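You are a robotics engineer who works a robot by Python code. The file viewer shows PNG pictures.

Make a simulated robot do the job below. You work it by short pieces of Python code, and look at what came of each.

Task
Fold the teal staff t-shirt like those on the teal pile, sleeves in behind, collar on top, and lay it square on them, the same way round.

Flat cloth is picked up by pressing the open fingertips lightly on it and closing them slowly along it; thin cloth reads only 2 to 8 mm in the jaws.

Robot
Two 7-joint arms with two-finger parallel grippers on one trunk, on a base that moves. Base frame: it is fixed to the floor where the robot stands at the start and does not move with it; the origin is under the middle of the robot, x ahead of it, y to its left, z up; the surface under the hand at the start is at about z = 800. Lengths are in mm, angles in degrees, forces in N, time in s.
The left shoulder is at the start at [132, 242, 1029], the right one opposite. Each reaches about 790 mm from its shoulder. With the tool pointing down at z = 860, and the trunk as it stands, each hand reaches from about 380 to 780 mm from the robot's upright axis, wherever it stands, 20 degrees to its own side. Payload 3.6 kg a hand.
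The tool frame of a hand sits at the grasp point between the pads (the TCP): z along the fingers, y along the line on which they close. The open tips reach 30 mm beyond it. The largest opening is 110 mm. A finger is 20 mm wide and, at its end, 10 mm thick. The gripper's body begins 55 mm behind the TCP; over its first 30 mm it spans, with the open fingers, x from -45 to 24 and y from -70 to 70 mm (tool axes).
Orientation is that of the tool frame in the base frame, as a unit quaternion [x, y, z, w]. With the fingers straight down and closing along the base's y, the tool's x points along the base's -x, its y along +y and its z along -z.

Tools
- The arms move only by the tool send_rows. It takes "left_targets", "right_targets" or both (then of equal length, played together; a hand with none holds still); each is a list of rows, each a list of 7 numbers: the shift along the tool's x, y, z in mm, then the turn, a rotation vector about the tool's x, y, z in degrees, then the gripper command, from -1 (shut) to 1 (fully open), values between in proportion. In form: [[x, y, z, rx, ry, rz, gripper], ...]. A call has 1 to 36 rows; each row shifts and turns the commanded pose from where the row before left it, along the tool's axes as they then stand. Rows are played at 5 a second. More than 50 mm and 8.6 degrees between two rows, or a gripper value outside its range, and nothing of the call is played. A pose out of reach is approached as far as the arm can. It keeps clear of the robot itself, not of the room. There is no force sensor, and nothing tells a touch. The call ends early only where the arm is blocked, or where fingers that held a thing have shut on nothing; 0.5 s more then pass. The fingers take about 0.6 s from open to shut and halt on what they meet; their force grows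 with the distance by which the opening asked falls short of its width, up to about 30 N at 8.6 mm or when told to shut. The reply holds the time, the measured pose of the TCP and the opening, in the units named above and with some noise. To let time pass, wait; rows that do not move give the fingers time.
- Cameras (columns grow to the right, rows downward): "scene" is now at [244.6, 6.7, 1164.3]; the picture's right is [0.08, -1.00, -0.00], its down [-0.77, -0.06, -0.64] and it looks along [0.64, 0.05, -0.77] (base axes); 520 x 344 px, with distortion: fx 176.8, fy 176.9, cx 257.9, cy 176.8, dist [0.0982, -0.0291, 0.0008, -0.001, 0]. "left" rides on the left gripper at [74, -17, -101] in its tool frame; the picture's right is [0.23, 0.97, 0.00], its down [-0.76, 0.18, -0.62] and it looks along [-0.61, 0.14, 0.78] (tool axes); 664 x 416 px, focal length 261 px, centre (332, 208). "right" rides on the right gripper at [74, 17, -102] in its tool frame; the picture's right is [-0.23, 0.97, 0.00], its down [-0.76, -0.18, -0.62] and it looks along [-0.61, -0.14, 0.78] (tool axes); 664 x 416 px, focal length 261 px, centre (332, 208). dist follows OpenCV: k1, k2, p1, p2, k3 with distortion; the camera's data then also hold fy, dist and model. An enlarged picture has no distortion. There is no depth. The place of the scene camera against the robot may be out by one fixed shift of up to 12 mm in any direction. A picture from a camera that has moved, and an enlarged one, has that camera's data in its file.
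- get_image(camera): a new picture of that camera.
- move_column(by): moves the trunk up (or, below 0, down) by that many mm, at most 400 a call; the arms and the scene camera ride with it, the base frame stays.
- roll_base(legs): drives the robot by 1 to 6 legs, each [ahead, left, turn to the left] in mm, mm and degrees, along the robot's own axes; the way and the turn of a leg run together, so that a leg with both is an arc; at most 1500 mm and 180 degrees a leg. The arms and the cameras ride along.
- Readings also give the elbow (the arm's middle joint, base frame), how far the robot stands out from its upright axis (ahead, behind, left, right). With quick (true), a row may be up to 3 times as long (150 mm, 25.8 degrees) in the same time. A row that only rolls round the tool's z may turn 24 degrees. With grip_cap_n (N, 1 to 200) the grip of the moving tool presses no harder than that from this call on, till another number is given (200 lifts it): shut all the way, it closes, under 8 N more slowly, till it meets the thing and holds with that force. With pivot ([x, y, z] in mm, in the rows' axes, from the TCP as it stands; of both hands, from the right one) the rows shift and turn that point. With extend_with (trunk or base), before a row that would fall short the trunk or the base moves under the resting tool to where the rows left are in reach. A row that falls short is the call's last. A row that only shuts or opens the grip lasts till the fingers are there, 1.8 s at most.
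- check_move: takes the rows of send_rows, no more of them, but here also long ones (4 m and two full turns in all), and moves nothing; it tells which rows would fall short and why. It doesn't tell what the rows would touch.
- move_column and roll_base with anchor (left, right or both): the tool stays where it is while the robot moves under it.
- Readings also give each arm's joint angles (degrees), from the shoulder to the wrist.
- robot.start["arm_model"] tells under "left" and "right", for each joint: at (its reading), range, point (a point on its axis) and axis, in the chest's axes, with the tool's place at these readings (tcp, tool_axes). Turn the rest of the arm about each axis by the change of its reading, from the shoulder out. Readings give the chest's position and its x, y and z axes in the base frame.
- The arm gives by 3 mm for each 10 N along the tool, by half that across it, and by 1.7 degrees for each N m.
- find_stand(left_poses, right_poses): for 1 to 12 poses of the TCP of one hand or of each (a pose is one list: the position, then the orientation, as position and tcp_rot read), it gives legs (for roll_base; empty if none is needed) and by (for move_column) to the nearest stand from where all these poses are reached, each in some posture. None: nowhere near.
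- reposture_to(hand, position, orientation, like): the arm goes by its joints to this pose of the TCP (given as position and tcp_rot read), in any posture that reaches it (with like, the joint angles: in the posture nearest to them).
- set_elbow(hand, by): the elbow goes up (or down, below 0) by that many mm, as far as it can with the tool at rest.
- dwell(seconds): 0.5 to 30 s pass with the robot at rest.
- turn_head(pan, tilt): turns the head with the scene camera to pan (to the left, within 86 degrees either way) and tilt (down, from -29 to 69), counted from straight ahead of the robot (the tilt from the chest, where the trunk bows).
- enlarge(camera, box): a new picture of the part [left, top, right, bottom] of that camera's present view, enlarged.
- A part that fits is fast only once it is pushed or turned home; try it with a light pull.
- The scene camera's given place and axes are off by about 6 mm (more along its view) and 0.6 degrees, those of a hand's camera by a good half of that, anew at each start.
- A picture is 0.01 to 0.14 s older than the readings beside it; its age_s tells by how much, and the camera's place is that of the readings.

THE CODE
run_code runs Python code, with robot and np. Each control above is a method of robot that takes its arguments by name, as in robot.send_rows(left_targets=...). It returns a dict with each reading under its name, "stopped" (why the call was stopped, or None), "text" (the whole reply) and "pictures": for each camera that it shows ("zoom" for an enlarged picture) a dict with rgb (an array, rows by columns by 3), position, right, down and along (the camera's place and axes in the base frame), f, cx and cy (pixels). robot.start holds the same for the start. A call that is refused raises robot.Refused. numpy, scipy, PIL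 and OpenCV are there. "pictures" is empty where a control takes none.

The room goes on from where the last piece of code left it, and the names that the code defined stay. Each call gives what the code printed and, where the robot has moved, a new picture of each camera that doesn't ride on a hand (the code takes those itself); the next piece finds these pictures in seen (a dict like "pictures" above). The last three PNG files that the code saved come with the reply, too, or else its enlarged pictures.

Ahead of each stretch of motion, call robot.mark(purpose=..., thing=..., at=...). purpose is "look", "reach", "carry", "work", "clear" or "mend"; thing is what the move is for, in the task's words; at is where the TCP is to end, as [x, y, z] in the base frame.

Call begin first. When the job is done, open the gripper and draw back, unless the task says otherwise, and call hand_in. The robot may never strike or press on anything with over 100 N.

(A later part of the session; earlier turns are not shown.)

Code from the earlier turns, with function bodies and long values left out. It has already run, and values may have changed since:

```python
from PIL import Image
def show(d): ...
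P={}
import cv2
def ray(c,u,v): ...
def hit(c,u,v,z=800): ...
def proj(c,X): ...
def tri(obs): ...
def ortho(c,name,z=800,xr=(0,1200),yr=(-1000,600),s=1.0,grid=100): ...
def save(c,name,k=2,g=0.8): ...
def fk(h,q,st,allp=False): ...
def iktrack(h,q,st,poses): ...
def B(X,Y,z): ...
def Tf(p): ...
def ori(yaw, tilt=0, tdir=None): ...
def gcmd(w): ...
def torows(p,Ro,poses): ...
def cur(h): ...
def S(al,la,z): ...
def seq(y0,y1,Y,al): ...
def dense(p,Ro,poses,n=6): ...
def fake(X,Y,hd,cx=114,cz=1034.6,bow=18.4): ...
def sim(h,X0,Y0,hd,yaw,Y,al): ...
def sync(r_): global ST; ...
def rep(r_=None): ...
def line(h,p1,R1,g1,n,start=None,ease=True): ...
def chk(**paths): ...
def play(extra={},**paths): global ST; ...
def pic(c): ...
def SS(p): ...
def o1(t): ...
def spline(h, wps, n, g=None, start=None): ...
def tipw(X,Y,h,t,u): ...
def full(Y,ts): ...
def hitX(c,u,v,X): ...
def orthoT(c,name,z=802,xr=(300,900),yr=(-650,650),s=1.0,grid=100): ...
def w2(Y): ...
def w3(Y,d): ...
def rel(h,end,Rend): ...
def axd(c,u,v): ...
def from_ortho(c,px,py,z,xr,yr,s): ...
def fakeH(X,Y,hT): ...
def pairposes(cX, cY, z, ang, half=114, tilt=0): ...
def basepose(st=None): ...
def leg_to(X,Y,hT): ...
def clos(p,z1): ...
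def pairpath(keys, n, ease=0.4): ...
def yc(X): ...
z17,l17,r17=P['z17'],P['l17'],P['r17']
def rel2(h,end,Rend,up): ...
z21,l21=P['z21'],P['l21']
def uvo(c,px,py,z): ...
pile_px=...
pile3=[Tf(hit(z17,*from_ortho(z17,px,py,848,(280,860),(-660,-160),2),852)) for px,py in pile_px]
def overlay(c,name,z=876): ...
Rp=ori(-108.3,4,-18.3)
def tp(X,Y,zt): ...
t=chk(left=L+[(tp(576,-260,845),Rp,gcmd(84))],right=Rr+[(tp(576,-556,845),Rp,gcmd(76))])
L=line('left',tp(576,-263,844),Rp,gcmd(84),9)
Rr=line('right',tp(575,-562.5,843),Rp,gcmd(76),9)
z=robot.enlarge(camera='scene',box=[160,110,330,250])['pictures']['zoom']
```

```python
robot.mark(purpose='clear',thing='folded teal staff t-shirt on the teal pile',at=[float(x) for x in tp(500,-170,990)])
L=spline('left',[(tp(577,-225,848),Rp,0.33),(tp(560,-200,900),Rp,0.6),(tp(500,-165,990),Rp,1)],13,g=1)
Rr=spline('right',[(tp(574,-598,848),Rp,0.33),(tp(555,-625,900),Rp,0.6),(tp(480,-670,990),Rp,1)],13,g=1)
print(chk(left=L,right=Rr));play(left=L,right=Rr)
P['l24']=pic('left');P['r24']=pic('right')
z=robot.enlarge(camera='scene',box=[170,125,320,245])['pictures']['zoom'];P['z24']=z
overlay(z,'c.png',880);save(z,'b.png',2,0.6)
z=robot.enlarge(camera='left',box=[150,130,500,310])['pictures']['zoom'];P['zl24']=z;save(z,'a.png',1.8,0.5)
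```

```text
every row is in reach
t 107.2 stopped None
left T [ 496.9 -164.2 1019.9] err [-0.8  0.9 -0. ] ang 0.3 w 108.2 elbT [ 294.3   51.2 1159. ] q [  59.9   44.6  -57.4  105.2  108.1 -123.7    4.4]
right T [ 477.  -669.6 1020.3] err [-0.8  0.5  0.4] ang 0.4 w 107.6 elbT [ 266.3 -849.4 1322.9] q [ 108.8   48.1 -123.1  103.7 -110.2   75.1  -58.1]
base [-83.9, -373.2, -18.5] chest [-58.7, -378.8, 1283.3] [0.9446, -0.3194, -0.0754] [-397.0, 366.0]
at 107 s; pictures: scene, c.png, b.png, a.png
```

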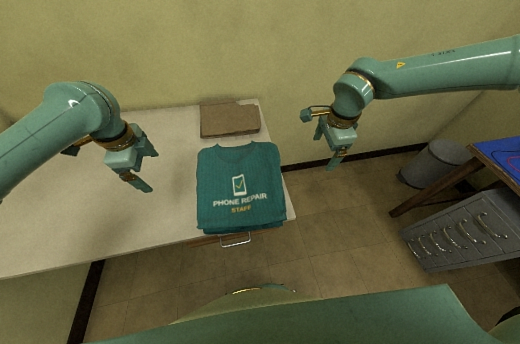

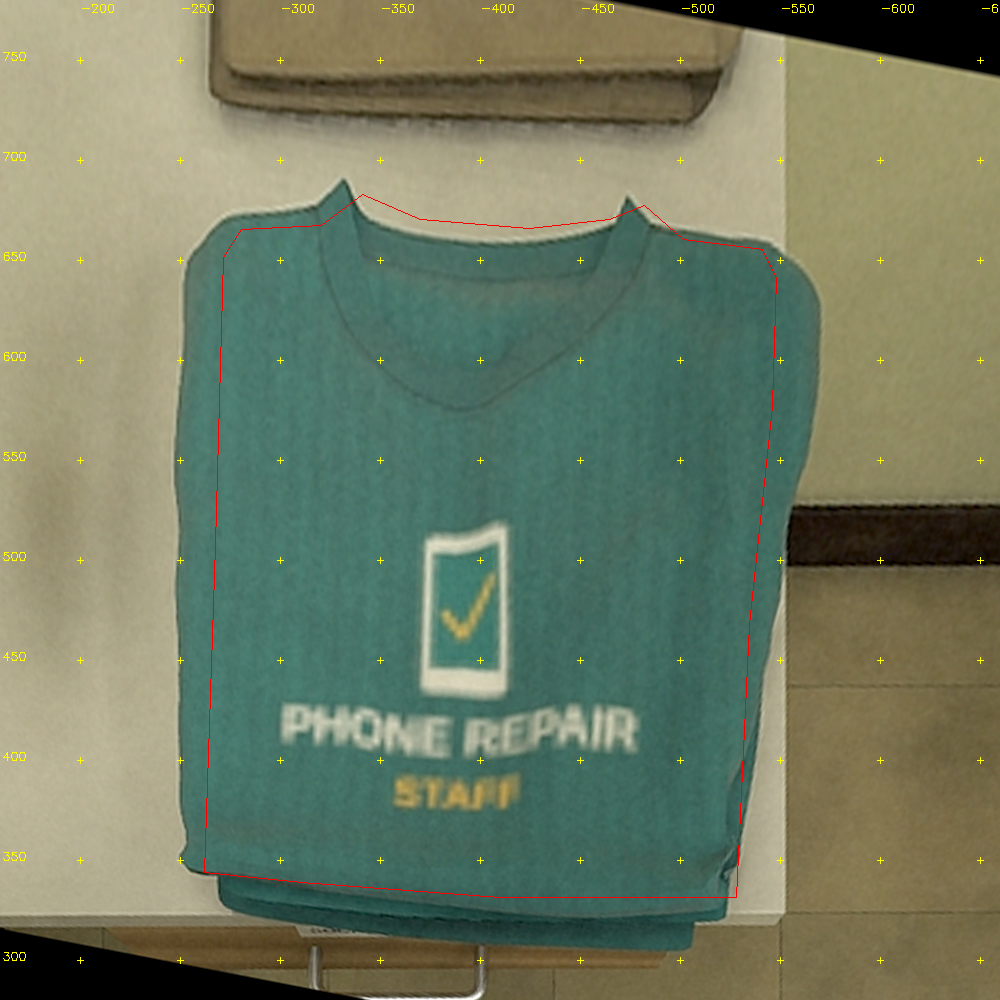

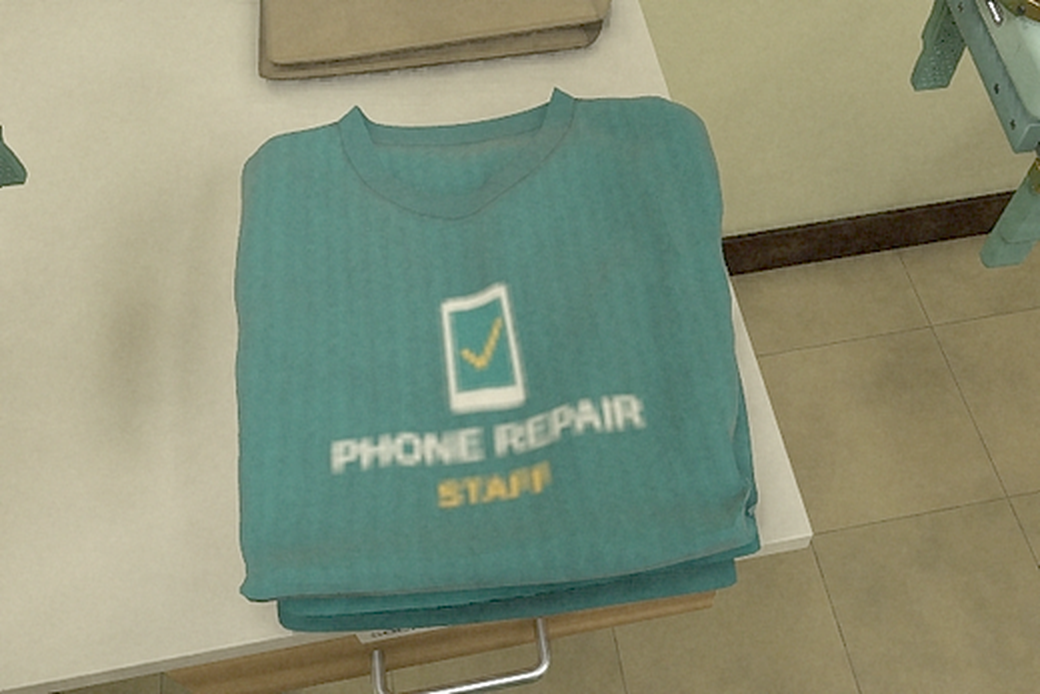

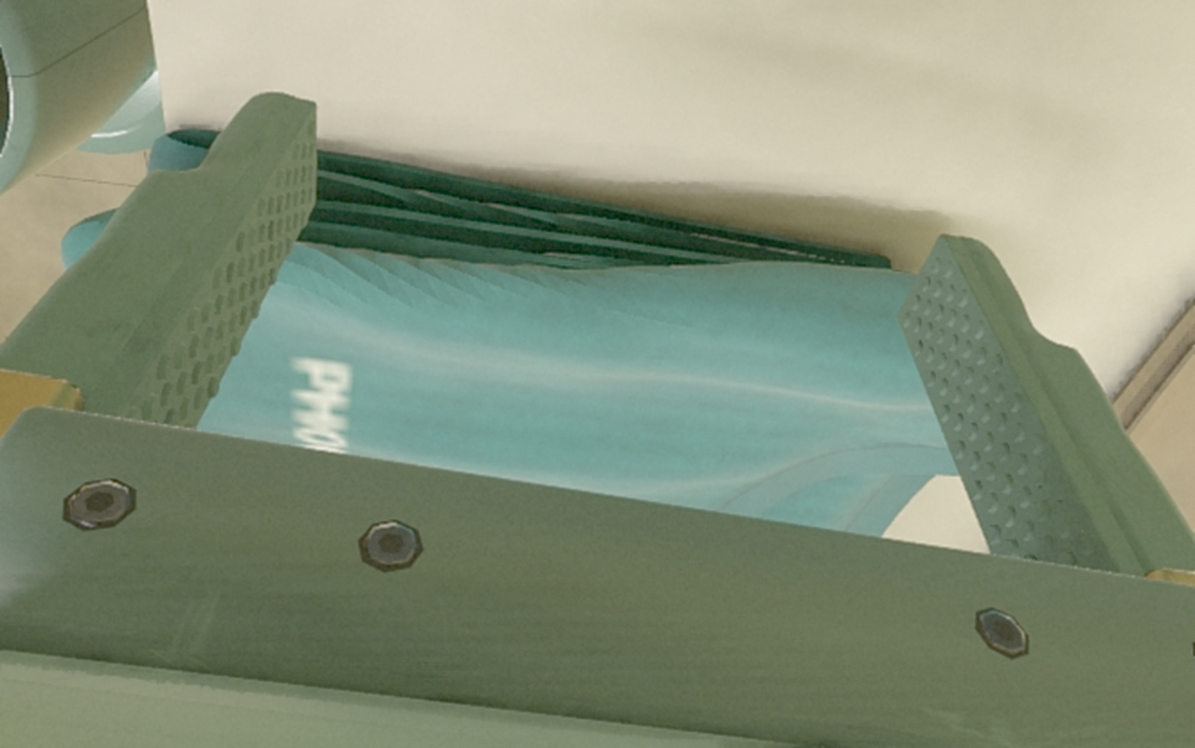

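```python
import time
time.sleep(2)
z=robot.enlarge(camera='scene',box=[170,90,320,255])['pictures']['zoom'];P['z25']=z
save(z,'b.png',2,0.6)
a=orthoT(z,None,z=880,xr=(280,780),yr=(-660,-160),s=1).astype(float);b=orthoT(P['z24'],None,z=880,xr=(280,780),yr=(-660,-160),s=1).astype(float)
print('change',np.abs(cv2.blur(a-b,(5,5)))[80:470,70:430].max())
im1=orthoT(P['s2'],None,z=822,xr=(700,1150),yr=(-650,-200),s=1.4,grid=50);im2=orthoT(pic('scene'),None,z=822,xr=(700,1150),yr=(-650,-200),s=1.4,grid=50)
Image.fromarray(np.hstack([im1,im2])).save('a.png')
X,e=tri([(P['z24'],333/2,471/2),(P['zl24'],296/1.8,362/1.8)]);print('print height',Tf(X),e)
```

```text
change 19.32
print height [ 415.1 -304.   879.5] [5.7, 5.7]
at 107 s; pictures: b.png, a.png
```

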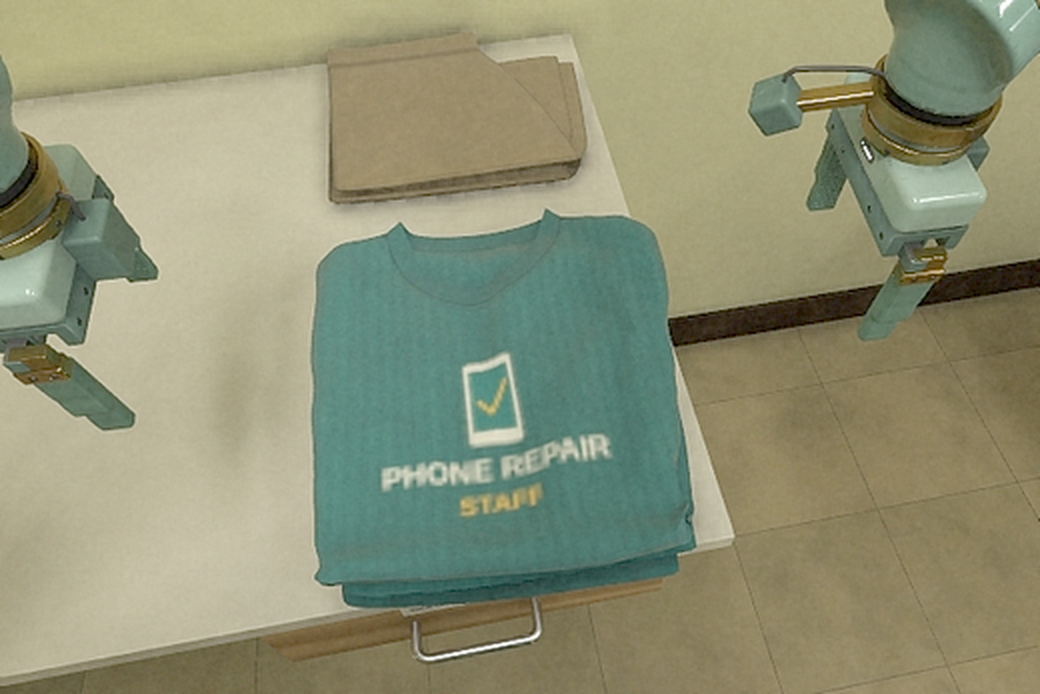

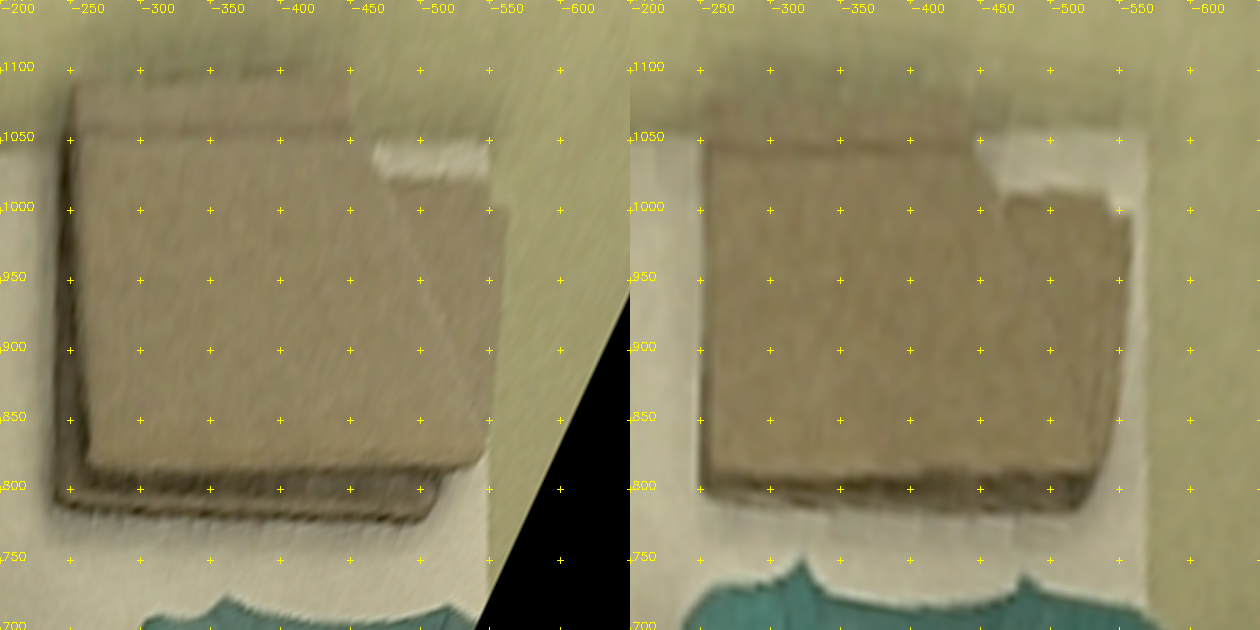

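Request:
hand_in()

```text
Handed in.
```

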